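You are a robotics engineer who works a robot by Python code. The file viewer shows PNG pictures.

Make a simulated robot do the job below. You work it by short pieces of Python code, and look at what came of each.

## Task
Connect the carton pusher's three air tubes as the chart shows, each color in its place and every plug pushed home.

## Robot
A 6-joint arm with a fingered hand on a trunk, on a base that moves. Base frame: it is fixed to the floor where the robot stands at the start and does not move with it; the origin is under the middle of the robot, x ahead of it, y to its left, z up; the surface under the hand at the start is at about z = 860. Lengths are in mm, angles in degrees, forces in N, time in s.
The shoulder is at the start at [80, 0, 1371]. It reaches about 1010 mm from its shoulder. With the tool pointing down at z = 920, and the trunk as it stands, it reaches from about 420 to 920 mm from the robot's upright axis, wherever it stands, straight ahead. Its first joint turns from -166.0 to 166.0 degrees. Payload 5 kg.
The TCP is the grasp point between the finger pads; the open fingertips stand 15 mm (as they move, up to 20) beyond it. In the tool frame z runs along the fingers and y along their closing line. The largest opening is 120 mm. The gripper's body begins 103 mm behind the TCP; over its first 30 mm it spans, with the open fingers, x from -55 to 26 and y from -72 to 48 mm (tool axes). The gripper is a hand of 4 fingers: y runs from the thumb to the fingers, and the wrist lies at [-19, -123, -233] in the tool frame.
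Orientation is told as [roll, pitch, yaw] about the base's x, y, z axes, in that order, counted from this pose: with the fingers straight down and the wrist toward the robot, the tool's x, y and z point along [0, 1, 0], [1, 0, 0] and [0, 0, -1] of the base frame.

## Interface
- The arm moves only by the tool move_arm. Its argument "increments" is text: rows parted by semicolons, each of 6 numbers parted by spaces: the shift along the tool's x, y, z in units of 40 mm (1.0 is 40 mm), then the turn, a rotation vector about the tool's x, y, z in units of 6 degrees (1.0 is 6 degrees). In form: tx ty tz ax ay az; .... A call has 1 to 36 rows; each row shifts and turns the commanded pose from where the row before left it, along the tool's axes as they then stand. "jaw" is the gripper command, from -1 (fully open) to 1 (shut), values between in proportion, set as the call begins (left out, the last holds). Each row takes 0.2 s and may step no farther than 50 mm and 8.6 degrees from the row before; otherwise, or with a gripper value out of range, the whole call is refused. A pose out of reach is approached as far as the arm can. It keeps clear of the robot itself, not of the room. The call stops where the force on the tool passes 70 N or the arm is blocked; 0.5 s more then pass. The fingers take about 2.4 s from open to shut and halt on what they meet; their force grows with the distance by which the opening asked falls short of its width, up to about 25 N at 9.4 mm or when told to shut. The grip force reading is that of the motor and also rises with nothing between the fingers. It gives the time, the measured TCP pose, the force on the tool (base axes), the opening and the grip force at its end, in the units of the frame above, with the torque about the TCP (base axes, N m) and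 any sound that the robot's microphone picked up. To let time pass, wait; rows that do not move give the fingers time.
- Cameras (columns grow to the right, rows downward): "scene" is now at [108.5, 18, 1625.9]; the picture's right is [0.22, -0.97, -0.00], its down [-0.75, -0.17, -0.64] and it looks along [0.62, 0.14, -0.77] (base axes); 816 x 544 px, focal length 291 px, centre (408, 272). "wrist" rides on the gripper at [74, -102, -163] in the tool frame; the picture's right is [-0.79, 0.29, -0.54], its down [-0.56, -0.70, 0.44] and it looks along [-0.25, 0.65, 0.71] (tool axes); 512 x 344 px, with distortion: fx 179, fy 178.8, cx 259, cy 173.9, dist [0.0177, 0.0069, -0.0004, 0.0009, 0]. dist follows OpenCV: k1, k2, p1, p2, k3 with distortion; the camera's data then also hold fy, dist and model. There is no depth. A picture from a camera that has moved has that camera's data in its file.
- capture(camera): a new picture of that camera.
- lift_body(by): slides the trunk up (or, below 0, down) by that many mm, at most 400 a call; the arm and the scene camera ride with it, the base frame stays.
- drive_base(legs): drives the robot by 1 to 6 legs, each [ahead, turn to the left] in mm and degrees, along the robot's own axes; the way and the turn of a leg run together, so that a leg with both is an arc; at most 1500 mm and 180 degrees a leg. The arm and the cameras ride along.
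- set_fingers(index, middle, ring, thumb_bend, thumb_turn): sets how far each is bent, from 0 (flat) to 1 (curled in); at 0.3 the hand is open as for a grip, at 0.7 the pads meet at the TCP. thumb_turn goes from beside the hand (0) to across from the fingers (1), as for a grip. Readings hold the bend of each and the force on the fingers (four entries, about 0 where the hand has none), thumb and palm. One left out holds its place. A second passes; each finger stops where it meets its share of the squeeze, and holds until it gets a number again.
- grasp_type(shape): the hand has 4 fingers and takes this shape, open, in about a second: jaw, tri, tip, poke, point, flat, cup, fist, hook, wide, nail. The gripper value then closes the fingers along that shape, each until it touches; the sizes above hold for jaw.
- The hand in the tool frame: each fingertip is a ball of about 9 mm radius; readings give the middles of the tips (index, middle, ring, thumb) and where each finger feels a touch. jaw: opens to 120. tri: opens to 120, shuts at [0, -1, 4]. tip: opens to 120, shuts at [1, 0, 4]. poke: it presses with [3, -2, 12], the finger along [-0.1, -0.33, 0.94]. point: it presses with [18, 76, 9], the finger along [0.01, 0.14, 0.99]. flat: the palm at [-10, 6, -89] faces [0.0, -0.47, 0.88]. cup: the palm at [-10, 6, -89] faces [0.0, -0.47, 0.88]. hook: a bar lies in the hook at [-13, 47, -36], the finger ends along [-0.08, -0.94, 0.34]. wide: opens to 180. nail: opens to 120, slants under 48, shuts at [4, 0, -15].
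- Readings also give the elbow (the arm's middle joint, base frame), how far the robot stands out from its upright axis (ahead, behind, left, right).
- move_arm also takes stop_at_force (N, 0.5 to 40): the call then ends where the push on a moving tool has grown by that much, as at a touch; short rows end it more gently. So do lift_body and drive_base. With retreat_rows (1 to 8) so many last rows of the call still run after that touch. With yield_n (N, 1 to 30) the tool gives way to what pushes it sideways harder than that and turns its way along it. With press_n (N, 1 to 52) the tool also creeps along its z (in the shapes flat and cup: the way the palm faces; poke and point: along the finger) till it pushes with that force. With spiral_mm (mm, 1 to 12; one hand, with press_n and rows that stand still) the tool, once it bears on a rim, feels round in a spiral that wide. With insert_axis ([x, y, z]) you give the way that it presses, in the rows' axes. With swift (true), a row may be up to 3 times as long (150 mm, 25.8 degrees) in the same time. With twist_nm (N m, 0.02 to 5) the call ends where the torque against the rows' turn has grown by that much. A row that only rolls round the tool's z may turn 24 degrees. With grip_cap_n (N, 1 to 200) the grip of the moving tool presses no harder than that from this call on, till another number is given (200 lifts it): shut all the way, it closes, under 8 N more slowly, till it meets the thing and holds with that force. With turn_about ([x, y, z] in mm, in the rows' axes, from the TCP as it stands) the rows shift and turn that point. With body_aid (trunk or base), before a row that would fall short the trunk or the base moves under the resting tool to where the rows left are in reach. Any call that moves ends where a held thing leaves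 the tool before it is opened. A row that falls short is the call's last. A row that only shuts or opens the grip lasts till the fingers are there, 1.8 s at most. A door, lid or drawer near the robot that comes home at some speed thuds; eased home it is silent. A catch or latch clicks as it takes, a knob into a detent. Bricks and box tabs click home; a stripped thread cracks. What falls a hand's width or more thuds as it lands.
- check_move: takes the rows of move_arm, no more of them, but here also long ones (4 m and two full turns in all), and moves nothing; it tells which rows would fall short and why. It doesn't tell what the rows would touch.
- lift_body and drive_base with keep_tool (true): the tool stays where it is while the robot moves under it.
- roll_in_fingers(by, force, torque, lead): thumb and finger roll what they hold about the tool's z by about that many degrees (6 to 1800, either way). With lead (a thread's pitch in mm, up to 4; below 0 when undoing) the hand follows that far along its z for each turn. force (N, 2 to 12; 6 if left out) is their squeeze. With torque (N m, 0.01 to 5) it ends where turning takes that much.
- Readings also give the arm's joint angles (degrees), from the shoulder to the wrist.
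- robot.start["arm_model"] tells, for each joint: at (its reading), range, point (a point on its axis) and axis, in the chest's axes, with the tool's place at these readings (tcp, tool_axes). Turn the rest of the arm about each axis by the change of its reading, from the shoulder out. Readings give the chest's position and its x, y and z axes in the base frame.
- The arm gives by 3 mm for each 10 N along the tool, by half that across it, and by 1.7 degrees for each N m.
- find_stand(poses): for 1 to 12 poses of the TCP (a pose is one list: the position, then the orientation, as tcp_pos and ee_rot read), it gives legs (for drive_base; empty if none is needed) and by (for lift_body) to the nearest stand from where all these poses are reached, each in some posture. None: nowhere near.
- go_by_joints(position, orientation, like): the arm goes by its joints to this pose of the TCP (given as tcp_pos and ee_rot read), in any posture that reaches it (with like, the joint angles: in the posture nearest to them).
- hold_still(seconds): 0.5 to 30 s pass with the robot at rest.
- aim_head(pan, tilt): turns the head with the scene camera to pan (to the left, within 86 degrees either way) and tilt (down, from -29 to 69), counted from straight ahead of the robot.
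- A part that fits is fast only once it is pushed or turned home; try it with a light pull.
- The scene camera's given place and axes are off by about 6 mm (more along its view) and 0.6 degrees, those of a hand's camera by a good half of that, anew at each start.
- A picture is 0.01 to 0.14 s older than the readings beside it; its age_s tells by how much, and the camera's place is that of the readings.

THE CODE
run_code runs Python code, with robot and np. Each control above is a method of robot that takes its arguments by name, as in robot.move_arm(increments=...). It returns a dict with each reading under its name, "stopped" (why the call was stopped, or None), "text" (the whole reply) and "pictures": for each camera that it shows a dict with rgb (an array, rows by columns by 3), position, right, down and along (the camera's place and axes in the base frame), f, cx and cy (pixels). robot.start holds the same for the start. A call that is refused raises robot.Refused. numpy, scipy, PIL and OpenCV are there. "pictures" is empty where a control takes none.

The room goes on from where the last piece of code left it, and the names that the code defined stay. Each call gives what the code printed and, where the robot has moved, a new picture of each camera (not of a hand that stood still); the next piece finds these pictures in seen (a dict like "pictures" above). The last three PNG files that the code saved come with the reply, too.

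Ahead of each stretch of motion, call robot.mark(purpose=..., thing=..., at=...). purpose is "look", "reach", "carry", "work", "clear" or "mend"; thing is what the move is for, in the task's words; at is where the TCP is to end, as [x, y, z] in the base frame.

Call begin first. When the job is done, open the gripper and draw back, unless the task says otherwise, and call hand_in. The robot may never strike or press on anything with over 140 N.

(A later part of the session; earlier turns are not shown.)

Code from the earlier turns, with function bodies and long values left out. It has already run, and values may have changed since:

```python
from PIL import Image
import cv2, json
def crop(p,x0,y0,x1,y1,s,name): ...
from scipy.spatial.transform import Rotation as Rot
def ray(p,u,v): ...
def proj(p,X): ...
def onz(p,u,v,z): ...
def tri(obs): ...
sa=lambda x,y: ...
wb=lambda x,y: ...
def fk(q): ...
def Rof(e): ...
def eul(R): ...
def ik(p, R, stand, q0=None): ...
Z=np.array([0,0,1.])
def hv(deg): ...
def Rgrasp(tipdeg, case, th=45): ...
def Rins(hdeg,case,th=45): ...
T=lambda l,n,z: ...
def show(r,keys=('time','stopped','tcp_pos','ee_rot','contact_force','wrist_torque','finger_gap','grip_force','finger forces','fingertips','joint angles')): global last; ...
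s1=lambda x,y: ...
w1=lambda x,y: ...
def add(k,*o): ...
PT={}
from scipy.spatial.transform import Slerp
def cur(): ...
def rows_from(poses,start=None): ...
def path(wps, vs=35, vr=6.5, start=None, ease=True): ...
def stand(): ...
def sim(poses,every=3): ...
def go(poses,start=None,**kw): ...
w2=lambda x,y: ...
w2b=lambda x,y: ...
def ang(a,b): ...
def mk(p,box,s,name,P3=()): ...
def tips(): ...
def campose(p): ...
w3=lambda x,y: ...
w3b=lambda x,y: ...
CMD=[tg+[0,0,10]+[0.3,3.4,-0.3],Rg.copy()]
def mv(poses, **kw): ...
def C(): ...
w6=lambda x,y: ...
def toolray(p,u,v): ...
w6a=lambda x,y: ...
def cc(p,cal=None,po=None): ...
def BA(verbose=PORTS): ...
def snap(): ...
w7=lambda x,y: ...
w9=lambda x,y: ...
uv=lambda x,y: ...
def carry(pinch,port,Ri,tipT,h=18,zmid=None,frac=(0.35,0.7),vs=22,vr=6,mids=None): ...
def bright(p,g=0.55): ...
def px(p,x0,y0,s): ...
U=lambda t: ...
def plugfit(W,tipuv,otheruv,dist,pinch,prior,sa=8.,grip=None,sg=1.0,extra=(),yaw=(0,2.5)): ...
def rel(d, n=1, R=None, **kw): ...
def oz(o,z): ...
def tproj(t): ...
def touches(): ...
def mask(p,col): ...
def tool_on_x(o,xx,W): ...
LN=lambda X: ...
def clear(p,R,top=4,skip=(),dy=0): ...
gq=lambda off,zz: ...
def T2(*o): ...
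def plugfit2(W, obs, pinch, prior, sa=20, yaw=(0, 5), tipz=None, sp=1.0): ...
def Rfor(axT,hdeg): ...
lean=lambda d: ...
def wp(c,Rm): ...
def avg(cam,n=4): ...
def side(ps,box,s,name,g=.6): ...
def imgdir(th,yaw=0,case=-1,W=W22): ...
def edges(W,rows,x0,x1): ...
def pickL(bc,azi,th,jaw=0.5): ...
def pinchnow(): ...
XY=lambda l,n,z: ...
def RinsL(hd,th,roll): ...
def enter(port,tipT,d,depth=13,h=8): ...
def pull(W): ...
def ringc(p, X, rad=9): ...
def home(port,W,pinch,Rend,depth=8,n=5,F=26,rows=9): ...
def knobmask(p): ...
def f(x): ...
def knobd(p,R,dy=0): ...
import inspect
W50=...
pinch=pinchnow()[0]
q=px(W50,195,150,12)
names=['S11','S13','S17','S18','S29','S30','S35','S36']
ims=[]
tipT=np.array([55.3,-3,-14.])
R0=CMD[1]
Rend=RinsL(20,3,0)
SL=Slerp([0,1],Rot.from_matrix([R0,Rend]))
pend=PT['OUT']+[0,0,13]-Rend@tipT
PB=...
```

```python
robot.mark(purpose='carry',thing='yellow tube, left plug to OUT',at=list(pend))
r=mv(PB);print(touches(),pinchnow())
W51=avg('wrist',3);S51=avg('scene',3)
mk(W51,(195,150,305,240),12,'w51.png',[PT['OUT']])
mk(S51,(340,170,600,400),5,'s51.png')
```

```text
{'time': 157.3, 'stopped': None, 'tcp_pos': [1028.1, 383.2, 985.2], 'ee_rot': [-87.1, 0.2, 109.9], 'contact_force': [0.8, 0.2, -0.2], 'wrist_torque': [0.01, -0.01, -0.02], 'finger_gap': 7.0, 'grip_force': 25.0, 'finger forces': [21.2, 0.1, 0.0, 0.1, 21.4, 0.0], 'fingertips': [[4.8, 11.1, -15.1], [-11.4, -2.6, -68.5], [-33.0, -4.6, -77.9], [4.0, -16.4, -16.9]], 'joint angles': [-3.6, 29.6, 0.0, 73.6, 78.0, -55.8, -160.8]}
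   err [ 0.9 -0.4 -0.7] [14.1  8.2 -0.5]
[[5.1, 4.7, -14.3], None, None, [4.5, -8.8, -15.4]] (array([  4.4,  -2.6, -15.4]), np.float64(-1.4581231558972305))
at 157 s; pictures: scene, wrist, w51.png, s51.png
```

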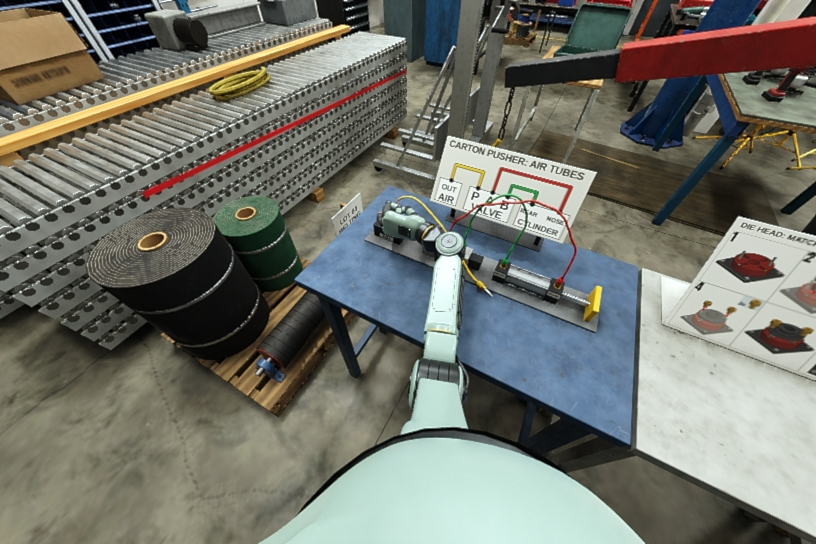

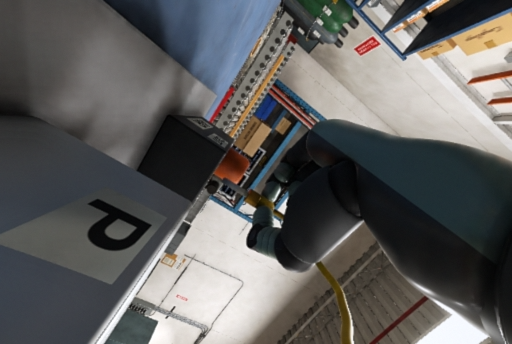

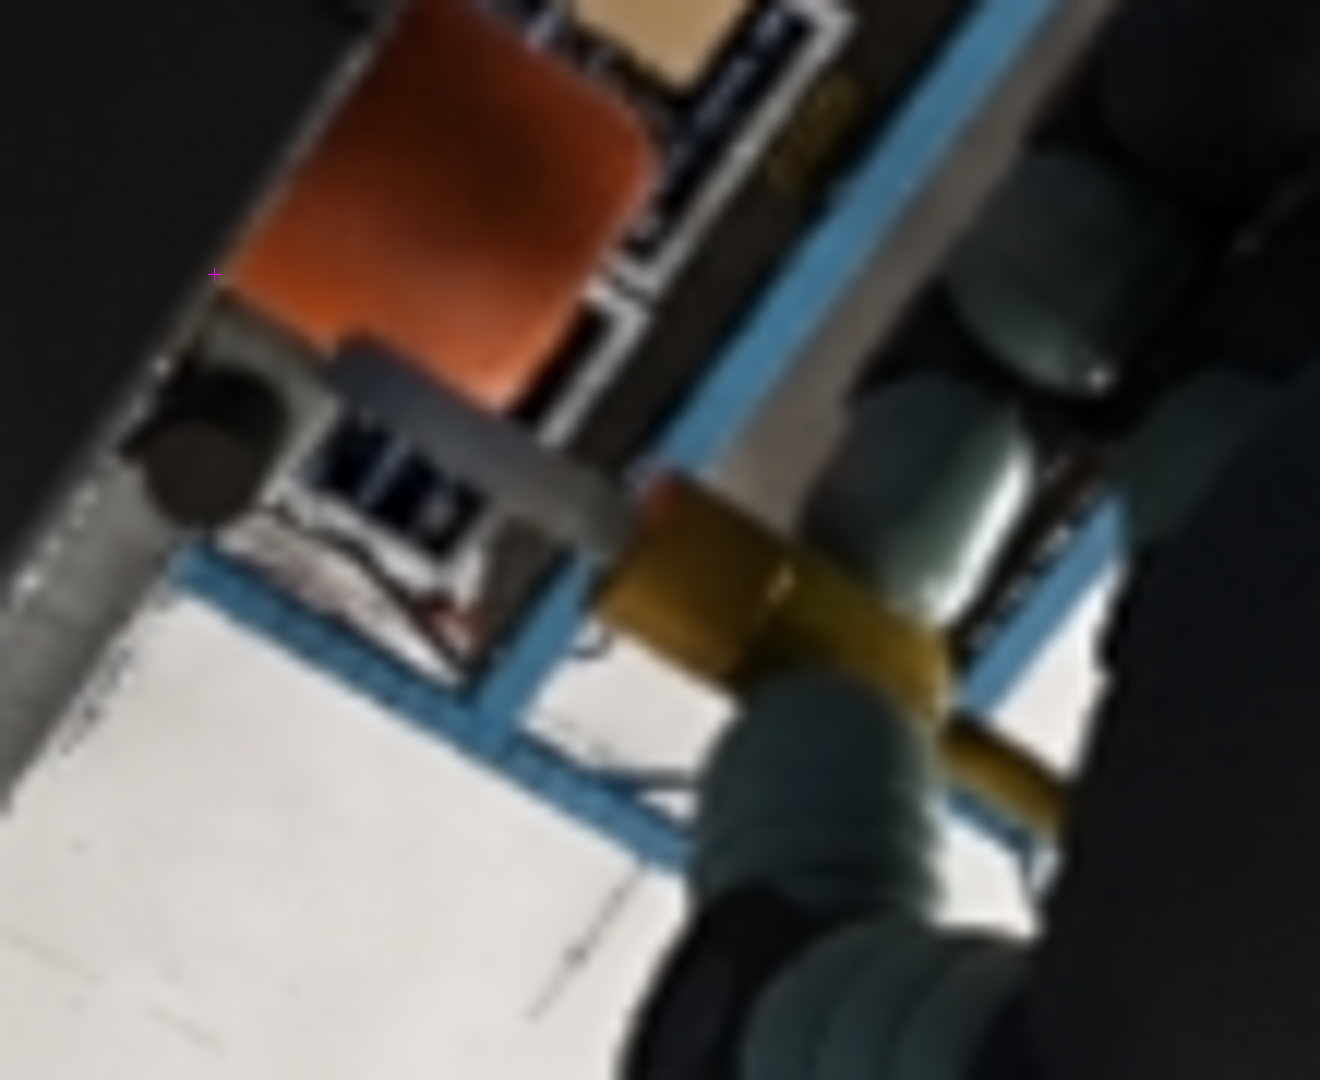

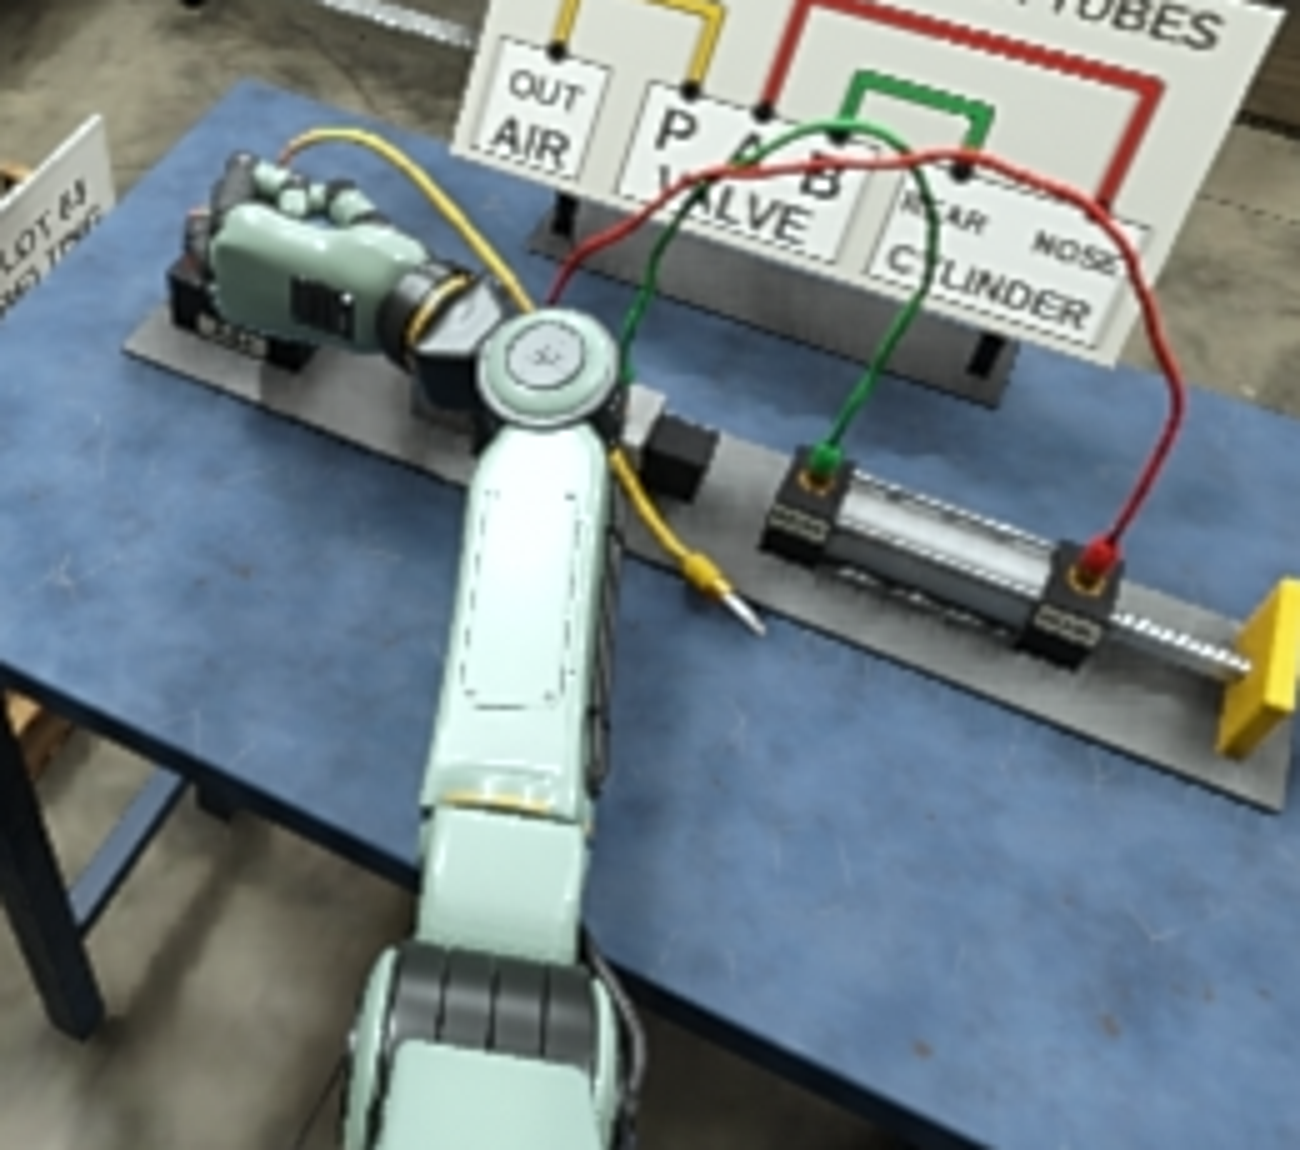

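```python
print(last['ee_rot'])
a,Rr=campose(W51)
print(np.degrees(Rot.from_matrix(Rr@Rend.T).as_rotvec()),np.degrees(Rot.from_matrix(Rof(last['ee_rot'])@Rend.T).as_rotvec()),np.degrees(Rot.from_matrix(CMD[1]@Rend.T).as_rotvec()))
print(last['text'])
pinch=pinchnow()[0]
mk(bright(W51,.55),(205,160,285,220),16,'w51b.png',[PT['OUT']])
```

```text
[-87.1, 0.2, 109.9]
[-0.1 -0.2 -0. ] [14.1  8.2 -0.5] [ 0. -0. -0.]
time: 157.3
tcp_pos: [1028.1, 383.2, 985.2]
ee_rot: [-87.1, 0.2, 109.9]
contact_force: [0.8, 0.2, -0.2]
wrist_torque: [0.01, -0.01, -0.02]
finger_gap: 7.0
grip_force: 25.0
shape: nail
bend: [0.75, 1.0, 1.0, 0.48, 1.0]
finger forces: [21.2, 0.1, 0.0, 0.1, 21.4, 0.0]
fingertips: [[4.8, 11.1, -15.1], [-11.4, -2.6, -68.5], [-33.0, -4.6, -77.9], [4.0, -16.4, -16.9]]
touch: [[5.1, 4.7, -14.3], -, -, [4.5, -8.8, -15.4]]
joint angles: [-3.6, 29.6, 0.0, 73.6, 78.0, -55.8, -160.8]
elbow: [515.6, 171.2, 973.9]
joints allow a turn about the tool's z of: [80.0, -60.0]
trunk travel left (down, up): [-590.0, 250.0]
robot x, y, heading: [200.8, 159.3, -0.6]
stands out: [836.0, 296.0, 338.0, 338.0]
chest position: [198.1, 159.7, 1310.2]
chest axes: [[0.9999, -0.0113, -0.0002], [0.0113, 0.9999, -0.0001], [0.0002, 0.0001, 1.0]]
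head pan, tilt: [13.0, 50.4]
at 157 s; pictures: w51b.png
```

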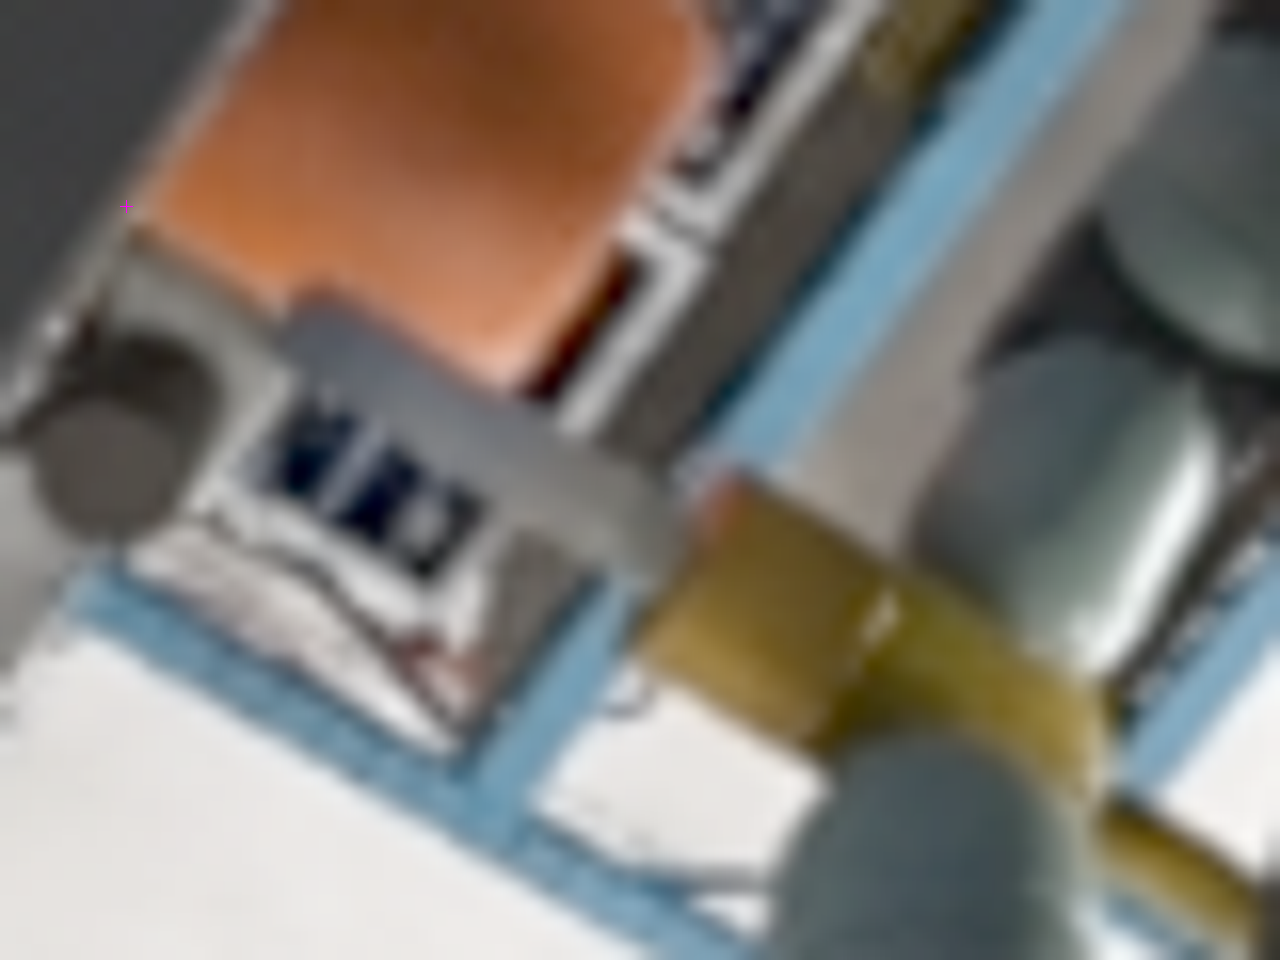

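```python
R0=np.array([[0.,1,0],[1,0,0],[0,0,-1]])
print(np.degrees(Rot.from_matrix(Rof(last['ee_rot'])@Rend.T).as_rotvec()))
qq=px(W51,205,160,16)
tipT,axT=plugfit2(W51,[(qq(297,315),0,.5),(qq(680,564),30,.5),(qq(852,657),41.5,.7)],pinch,np.array([1.,0,0]),sa=6,yaw=(0.5,3))
a,Rr=campose(W51);print('tip-port',a+Rr@tipT-PT['OUT'],'cam',LN(W51['position']))
# air block's edges in this view
mk(bright(W51,.5),(130,95,290,235),7,'w51c.png',[PT['OUT']]+[XY(l,n,z) for l in(152,252) for n in(-26,26) for z in(866,918.4)])
ss=px(S51,340,170,5)
for z in (868,875,885): print([LN(oz(ss(*u),z)) for u in[(765,633),(703,573)]])
```

```text
[-0.2 -0.2 -0.1]
tip [ 56.26  -1.06 -12.62] sd [0.57 2.05 3.05] axis [1.   0.02 0.05] theta 2.9 yaw 1.1 grip at 52.0 cost 3.24 | base tip [1014.63  377.69  929.85] axis [-0.    0.02 -1.  ]
tip-port [ 2.2  2.7 11.4] cam [ 12.7 -61.1 919.6]
[array([-181.9,  -78.3,  868. ]), array([-136.1,  -54.1,  868. ])]
[array([-182.1,  -83.7,  875. ]), array([-136.8,  -59.8,  875. ])]
[array([-182.3,  -91.6,  885. ]), array([-137.7,  -68. ,  885. ])]
at 157 s; pictures: w51c.png
```

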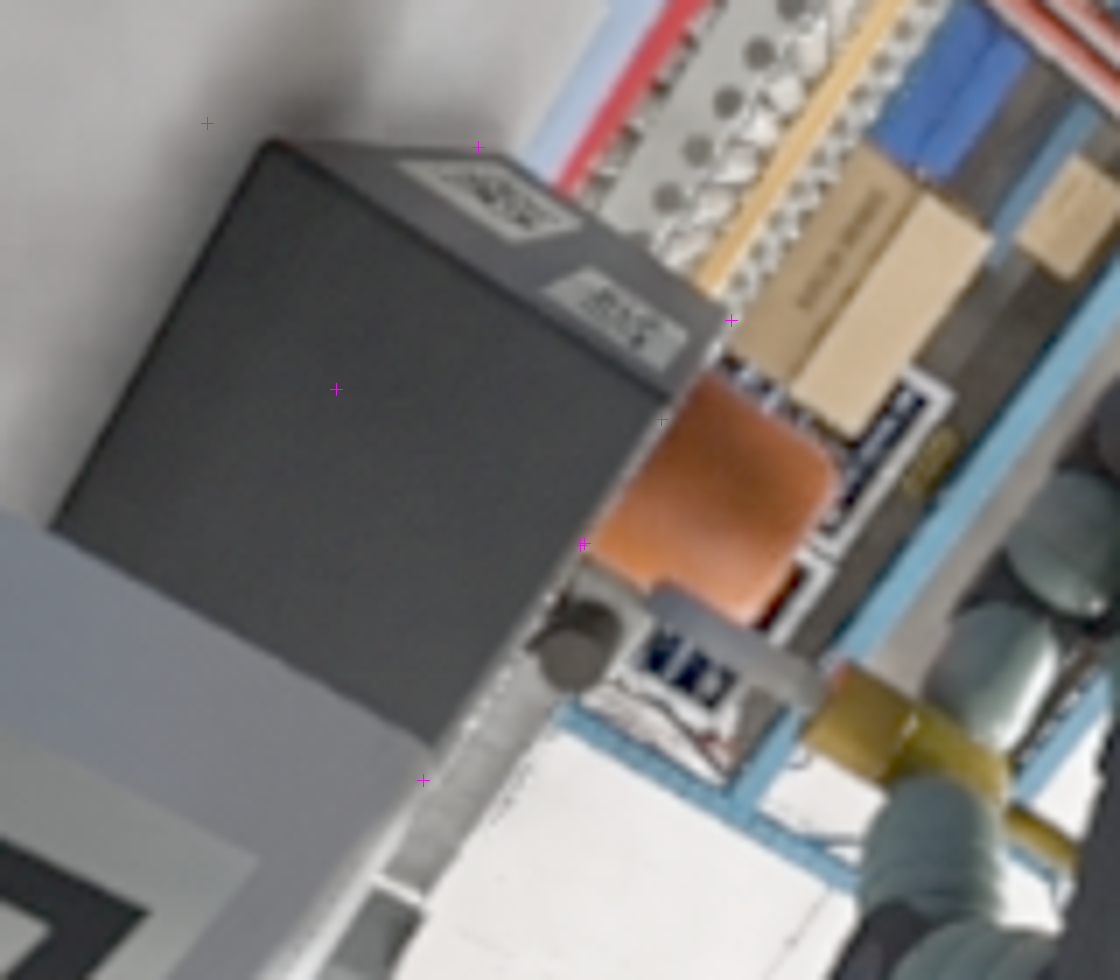

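```python
tipT=np.array([55.8,-1.8,-13.8])
a,Rr=campose(W51);e=a+Rr@tipT-PT['OUT'];print(e)
robot.mark(purpose='work',thing='yellow plug into OUT',at=list(a-e+[0,0,-29]))
W52=enter(PT['OUT'],tipT,[-e[0],-e[1],0],depth=11,h=e[2])
print(touches(),pinchnow(),LN(W52['position']))
mk(bright(W52,.55),(195,150,305,240),10,'w52.png',[PT['OUT']])
```

```text
[ 1.4  1.6 12. ]
{'time': 159.8, 'stopped': "stopped in row 10: the force on the tool changed by as much as was asked; the commanded pose now lies on the row's line, as far along as the tool got", 'tcp_pos': [1025.3, 383.9, 973.4], 'ee_rot': [-87.1, 0.0, 110.0], 'contact_force': [-1.3, 0.7, 1.1], 'wrist_torque': [-0.01, 0.05, -0.01], 'finger_gap': 6.9, 'grip_force': 24.9, 'finger forces': [22.4, 0.0, 0.1, 0.0, 22.0, 0.0], 'fingertips': [[4.8, 11.1, -15.1], [-11.4, -2.6, -68.5], [-33.0, -4.6, -77.9], [2.6, -14.7, -16.9]], 'joint angles': [-3.6, 29.0, 0.0, 72.7, 78.8, -55.6, -162.4]}
   err [-0.6  2.   9.5] [ 0.  -0.1 -0. ]
tip-port [-0.6  1.   0.2]
{'time': 168.7, 'stopped': 'stopped in row 4: it sank and bears again, or is held from two sides; the commanded pose is now the measured one', 'tcp_pos': [1022.4, 382.4, 961.2], 'ee_rot': [-86.6, 1.0, 110.5], 'contact_force': [-1.2, -0.7, 2.2], 'wrist_torque': [0.02, 0.05, 0.02], 'finger_gap': 6.9, 'grip_force': 25.0, 'finger forces': [22.4, 0.0, 0.0, 0.0, 22.5, 0.1], 'fingertips': [[4.8, 11.1, -15.1], [-11.4, -2.6, -68.5], [-33.0, -4.6, -77.9], [2.6, -14.7, -16.9]], 'joint angles': [-3.4, 28.8, 0.0, 71.6, 78.9, -56.2, -163.9]}
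   >> stopped in row 4: it sank and bears again, or is held from two sides; the commanded pose is now the measured one
   err [ -2.9  -1.5 -12.2] [-1.1  0.1  0.5]
['the tool went since the first touch: [-2.1, -1.0, -11.6]']
tip-port [ -3.1  -1.  -10.9]
[[4.6, 5.4, -13.8], None, None, [2.8, -9.1, -14.6]] (array([  3.7,  -1.8, -15.4]), np.float64(1.554155372934191)) [  8.3 -63.4 899.6]
at 169 s; pictures: scene, wrist, w52.png
```

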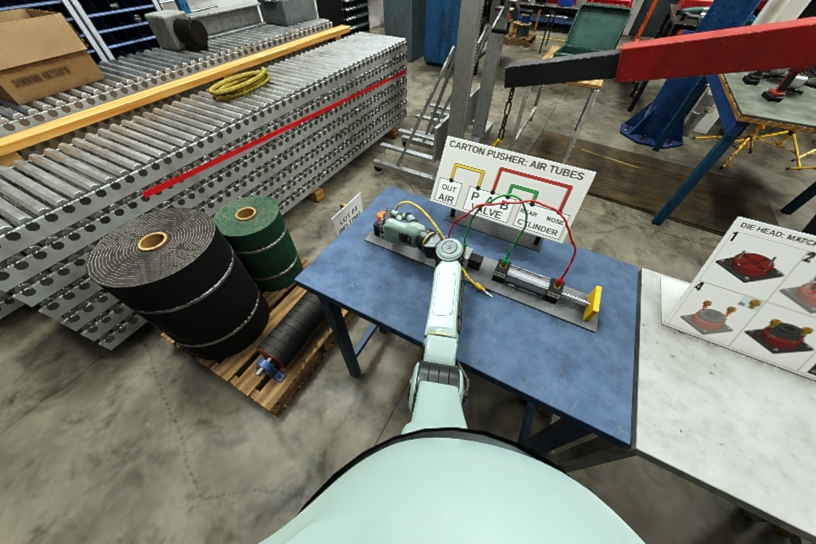

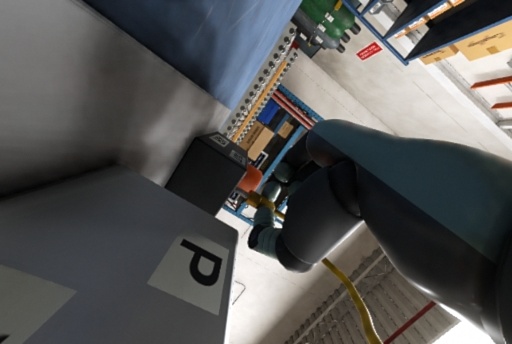

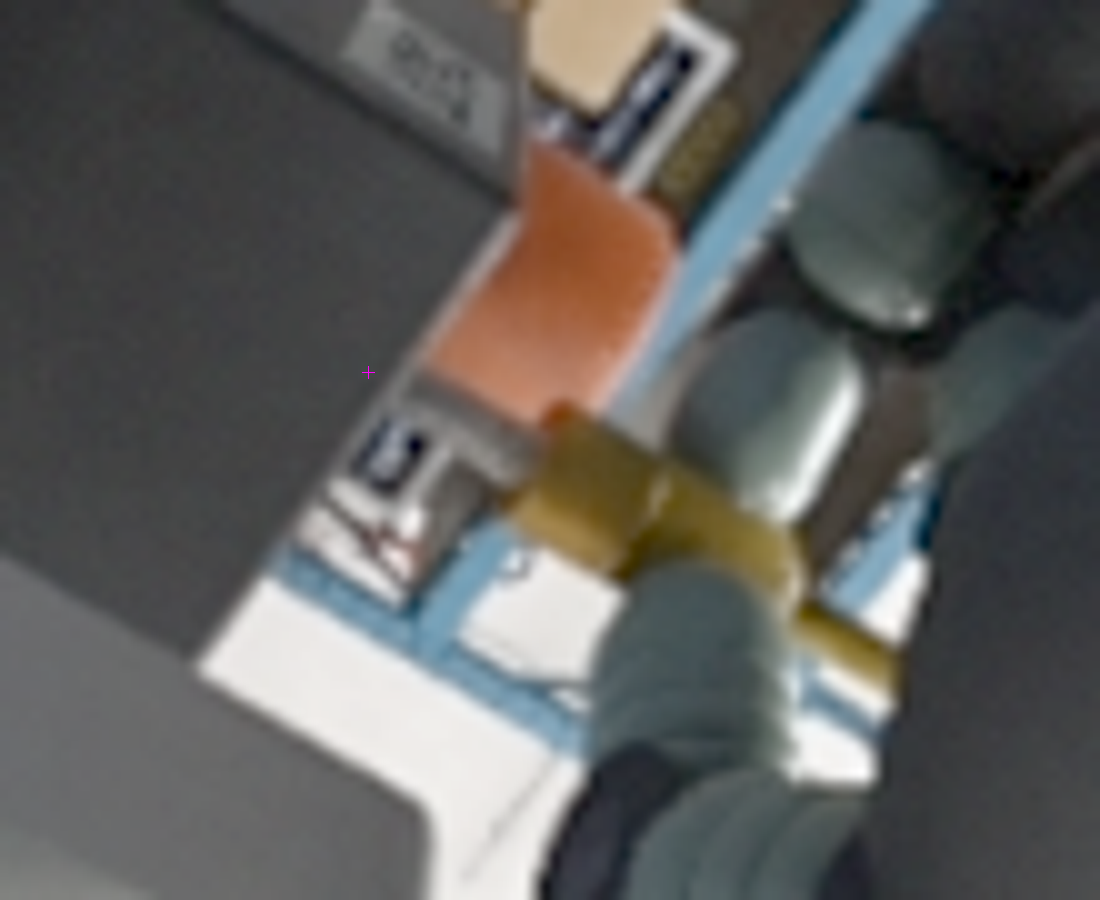

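```python
pinch=pinchnow()[0]
a,Rr=campose(W52);print('pinch-port',a+Rr@pinch-PT['OUT'])
portO=PT['OUT']+[-2,-1,0]
Re=RinsL(20.5,10.5,0)
pe=portO+[0,0,22]-Re@pinch
print(knobd(pe,Re,-12),clear(pe,Re,4,dy=-12))
r,W53=home(portO,W52,pinch,Re)
print(last['text'][:300])
mk(bright(W53,.55),(195,150,305,240),10,'w53.png',[portO])
```

```text
pinch-port [-2.1  0.4 41.2]
[(14.2, 'mid prox'), (15.7, 'idx tip')] [(8.1, 'th prox', 'air'), (10.2, 'th tip', 'air'), (10.9, 'idx mid', 'air'), (12.0, 'idx tip', 'air')]
{'time': 170.1, 'stopped': None, 'tcp_pos': [1022.3, 381.1, 953.3], 'ee_rot': [-79.7, -0.1, 110.6], 'contact_force': [0.2, -0.6, 7.8], 'wrist_torque': [0.0, 0.02, -0.03], 'finger_gap': 6.9, 'grip_force': 25.1, 'finger forces': [21.2, 0.0, 0.1, 0.1, 21.8, 0.1], 'fingertips': [[4.8, 11.1, -15.1], [-11.4, -2.6, -68.5], [-33.0, -4.6, -77.9], [2.6, -14.7, -16.9]], 'joint angles': [-3.4, 30.0, 0.0, 72.4, 72.4, -58.5, -153.8]}
   err [-2.3 -0.4  0.9] [ 0.2 -0.2  0.1]
give [-1.7 -0.7  0. ]
{'time': 172.6, 'stopped': None, 'tcp_pos': [1022.8, 379.4, 933.8], 'ee_rot': [-79.9, -0.3, 110.5], 'contact_force': [1.3, 0.0, 20.4], 'wrist_torque': [-0.05, 0.31, 0.02], 'finger_gap': 7.1, 'grip_force': 24.9, 'finger forces': [23.1, 0.1, 0.1, 0.1, 22.0, 0.0], 'fingertips': [[4.8, 11.1, -15.1], [-11.4, -2.6, -68.5], [-33.0, -4.6, -77.9], [-1.5, -14.8, -18.0]], 'joint angles': [-3.3, 29.7, 0.0, 69.3, 74.6, -57.7, -157.6]}
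   >> heard: snap
   err [ -0.1  -1.4 -18.6] [ 0.4 -0.3 -0. ]
pinch-port [-2.5 -0.4 14.9] [[3.6, 4.6, -10.5], None, None, [-1.3, -7.7, -15.6]] cam [894.8 224.7 889.1]
time: 172.6
tcp_pos: [1022.8, 379.4, 933.8]
ee_rot: [-79.9, -0.3, 110.5]
contact_force: [1.3, 0.0, 20.4]
mean force: [2.38, 0.26, 17.99]
wrist_torque: [-0.05, 0.31, 0.02]
finger_gap: 7.1
grip_force: 24.9
shape: nail
bend: [0.74, 1.0, 1.0, 0.48, 1.0]
finger forces: [23.1, 0.1, 0.1, 0.1, 22.0, 0.0]
fi
at 173 s; pictures: scene, wrist, w53.png
```

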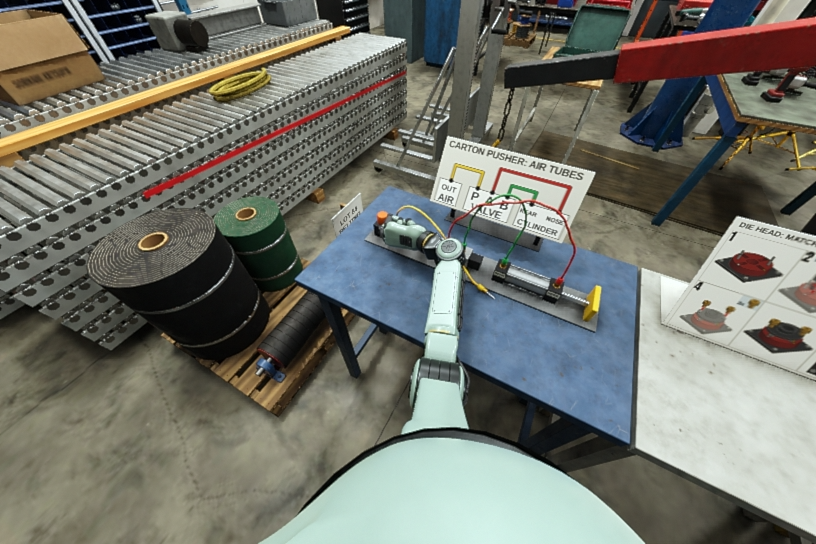

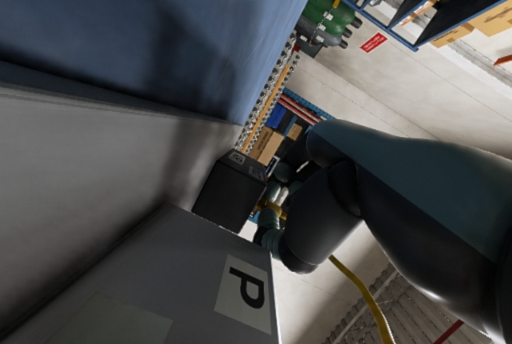

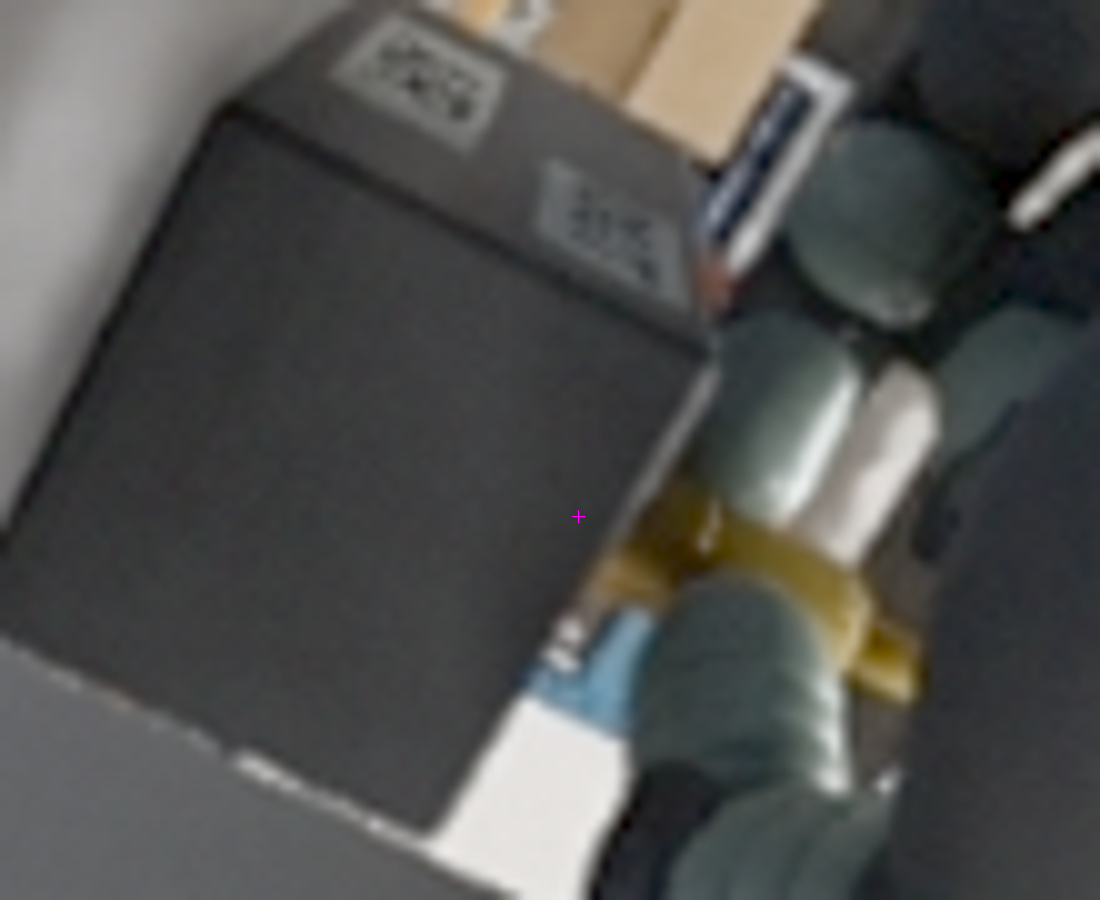

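```python
r,W54=pull(W53)
print(touches(),pinchnow())
a,Rr=campose(W54);print(a+Rr@pinchnow()[0]-portO)
for dy in(-12,-6,-3,0):print(dy,knobd(a,Rr,dy),clear(a,Rr,2,dy=dy))
S54=avg('scene',4)
mk(S54,(350,180,550,340),6,'s54.png')
```

```text
{'time': 173.8, 'stopped': None, 'tcp_pos': [1021.4, 380.0, 933.3], 'ee_rot': [-79.5, -0.2, 110.5], 'contact_force': [0.8, -0.4, 3.2], 'wrist_torque': [-0.03, 0.1, 0.01], 'finger_gap': 7.0, 'grip_force': 25.3, 'finger forces': [23.5, 0.0, 0.1, 0.0, 22.1, 0.0], 'fingertips': [[4.8, 11.1, -15.1], [-11.4, -2.6, -68.5], [-33.0, -4.6, -77.9], [-0.3, -15.3, -18.9]], 'joint angles': [-3.3, 29.5, 0.0, 70.3, 73.7, -58.1, -156.4]}
{'time': 174.6, 'stopped': None, 'tcp_pos': [1022.3, 379.8, 935.9], 'ee_rot': [-79.4, -0.1, 110.5], 'contact_force': [-0.9, -3.4, -5.1], 'wrist_torque': [-0.02, -0.03, 0.01], 'finger_gap': 7.1, 'grip_force': 25.2, 'finger forces': [22.7, 0.1, 0.0, 0.0, 23.6, 0.0], 'fingertips': [[4.8, 11.1, -15.1], [-11.4, -2.6, -68.5], [-33.0, -4.6, -77.9], [1.0, -14.4, -17.8]], 'joint angles': [-3.4, 29.6, 0.0, 70.5, 73.4, -58.1, -156.0]}
moved [ 1.1 -0.2  1. ]
[[2.5, 4.7, -12.3], None, None, [0.4, -9.4, -15.5]] (array([  2.9,  -1.7, -15.8]), np.float64(5.1539085612278015))
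[-1.8 -0.5 17. ]
-12 [(13.5, 'mid prox'), (15.0, 'mid mid')] [(2.5, 'th prox', 'air'), (4.3, 'th tip', 'air')]
-6 [(13.3, 'idx tip'), (13.5, 'mid prox')] [(4.3, 'th tip', 'air'), (4.4, 'th prox', 'air')]
-3 [(11.8, 'idx tip'), (13.5, 'mid prox')] [(4.3, 'th tip', 'air'), (5.6, 'idx mid', 'air')]
0 [(10.4, 'idx tip'), (13.5, 'mid prox')] [(4.3, 'th tip', 'air'), (6.2, 'idx mid', 'air')]
at 175 s; pictures: scene, wrist, s54.png
```

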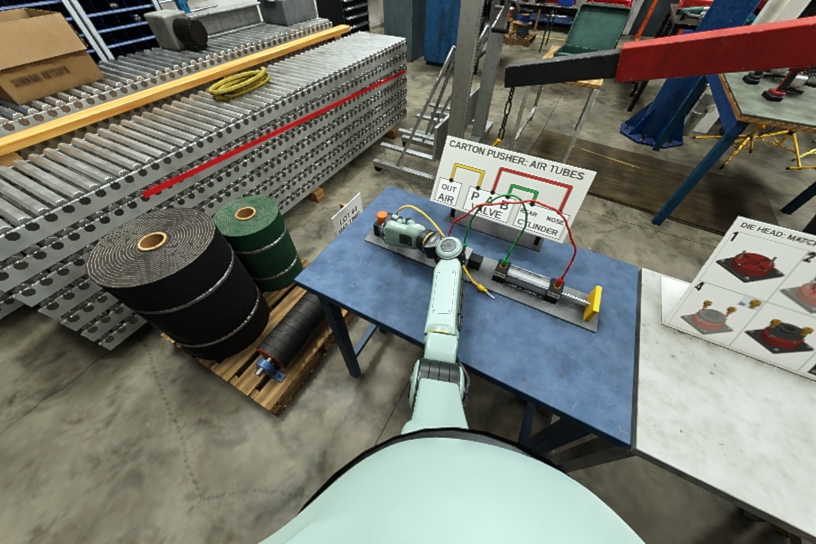

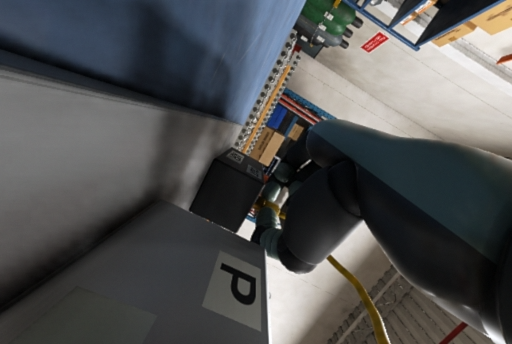

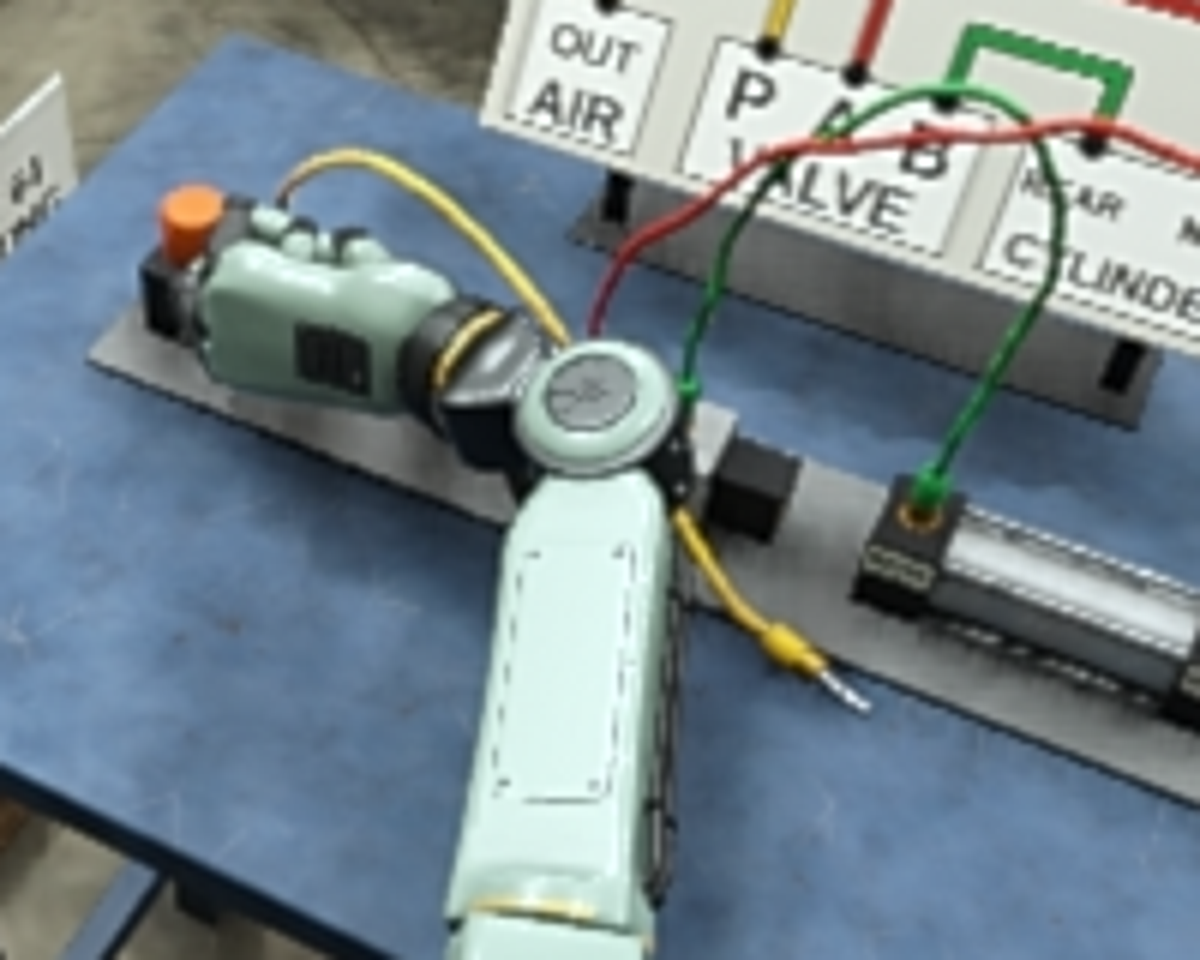

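```python
ss=px(S54,350,180,6)
for z in (864,868,875): print(z,[LN(oz(ss(*u),z)) for u in[(869,712),(822,672),(786,645),(690,520)]])
mk(bright(W54,.6),(0,30,260,230),5,'w54.png',[XY(l,n,z) for l in(40,80,152,274) for n,z in((-59,860),(-59,866),(-59,872))])
mk(S54,(455,255,515,305),18,'s54b.png',[XY(l,-59,866) for l in range(-220,-60,20)])
```

```text
864 [array([-188.9,  -79.6,  864. ]), array([-161.6,  -67.8,  864. ]), array([-140.7,  -60.5,  864. ]), array([-69.4,  -7. , 864. ])]
868 [array([-189. ,  -82.7,  868. ]), array([-161.8,  -71. ,  868. ]), array([-141.1,  -63.8,  868. ]), array([-70.1, -10.5, 868. ])]
875 [array([-189.1,  -88.2,  875. ]), array([-162.2,  -76.5,  875. ]), array([-141.6,  -69.4,  875. ]), array([-71.5, -16.7, 875. ])]
at 175 s; pictures: w54.png, s54b.png
```

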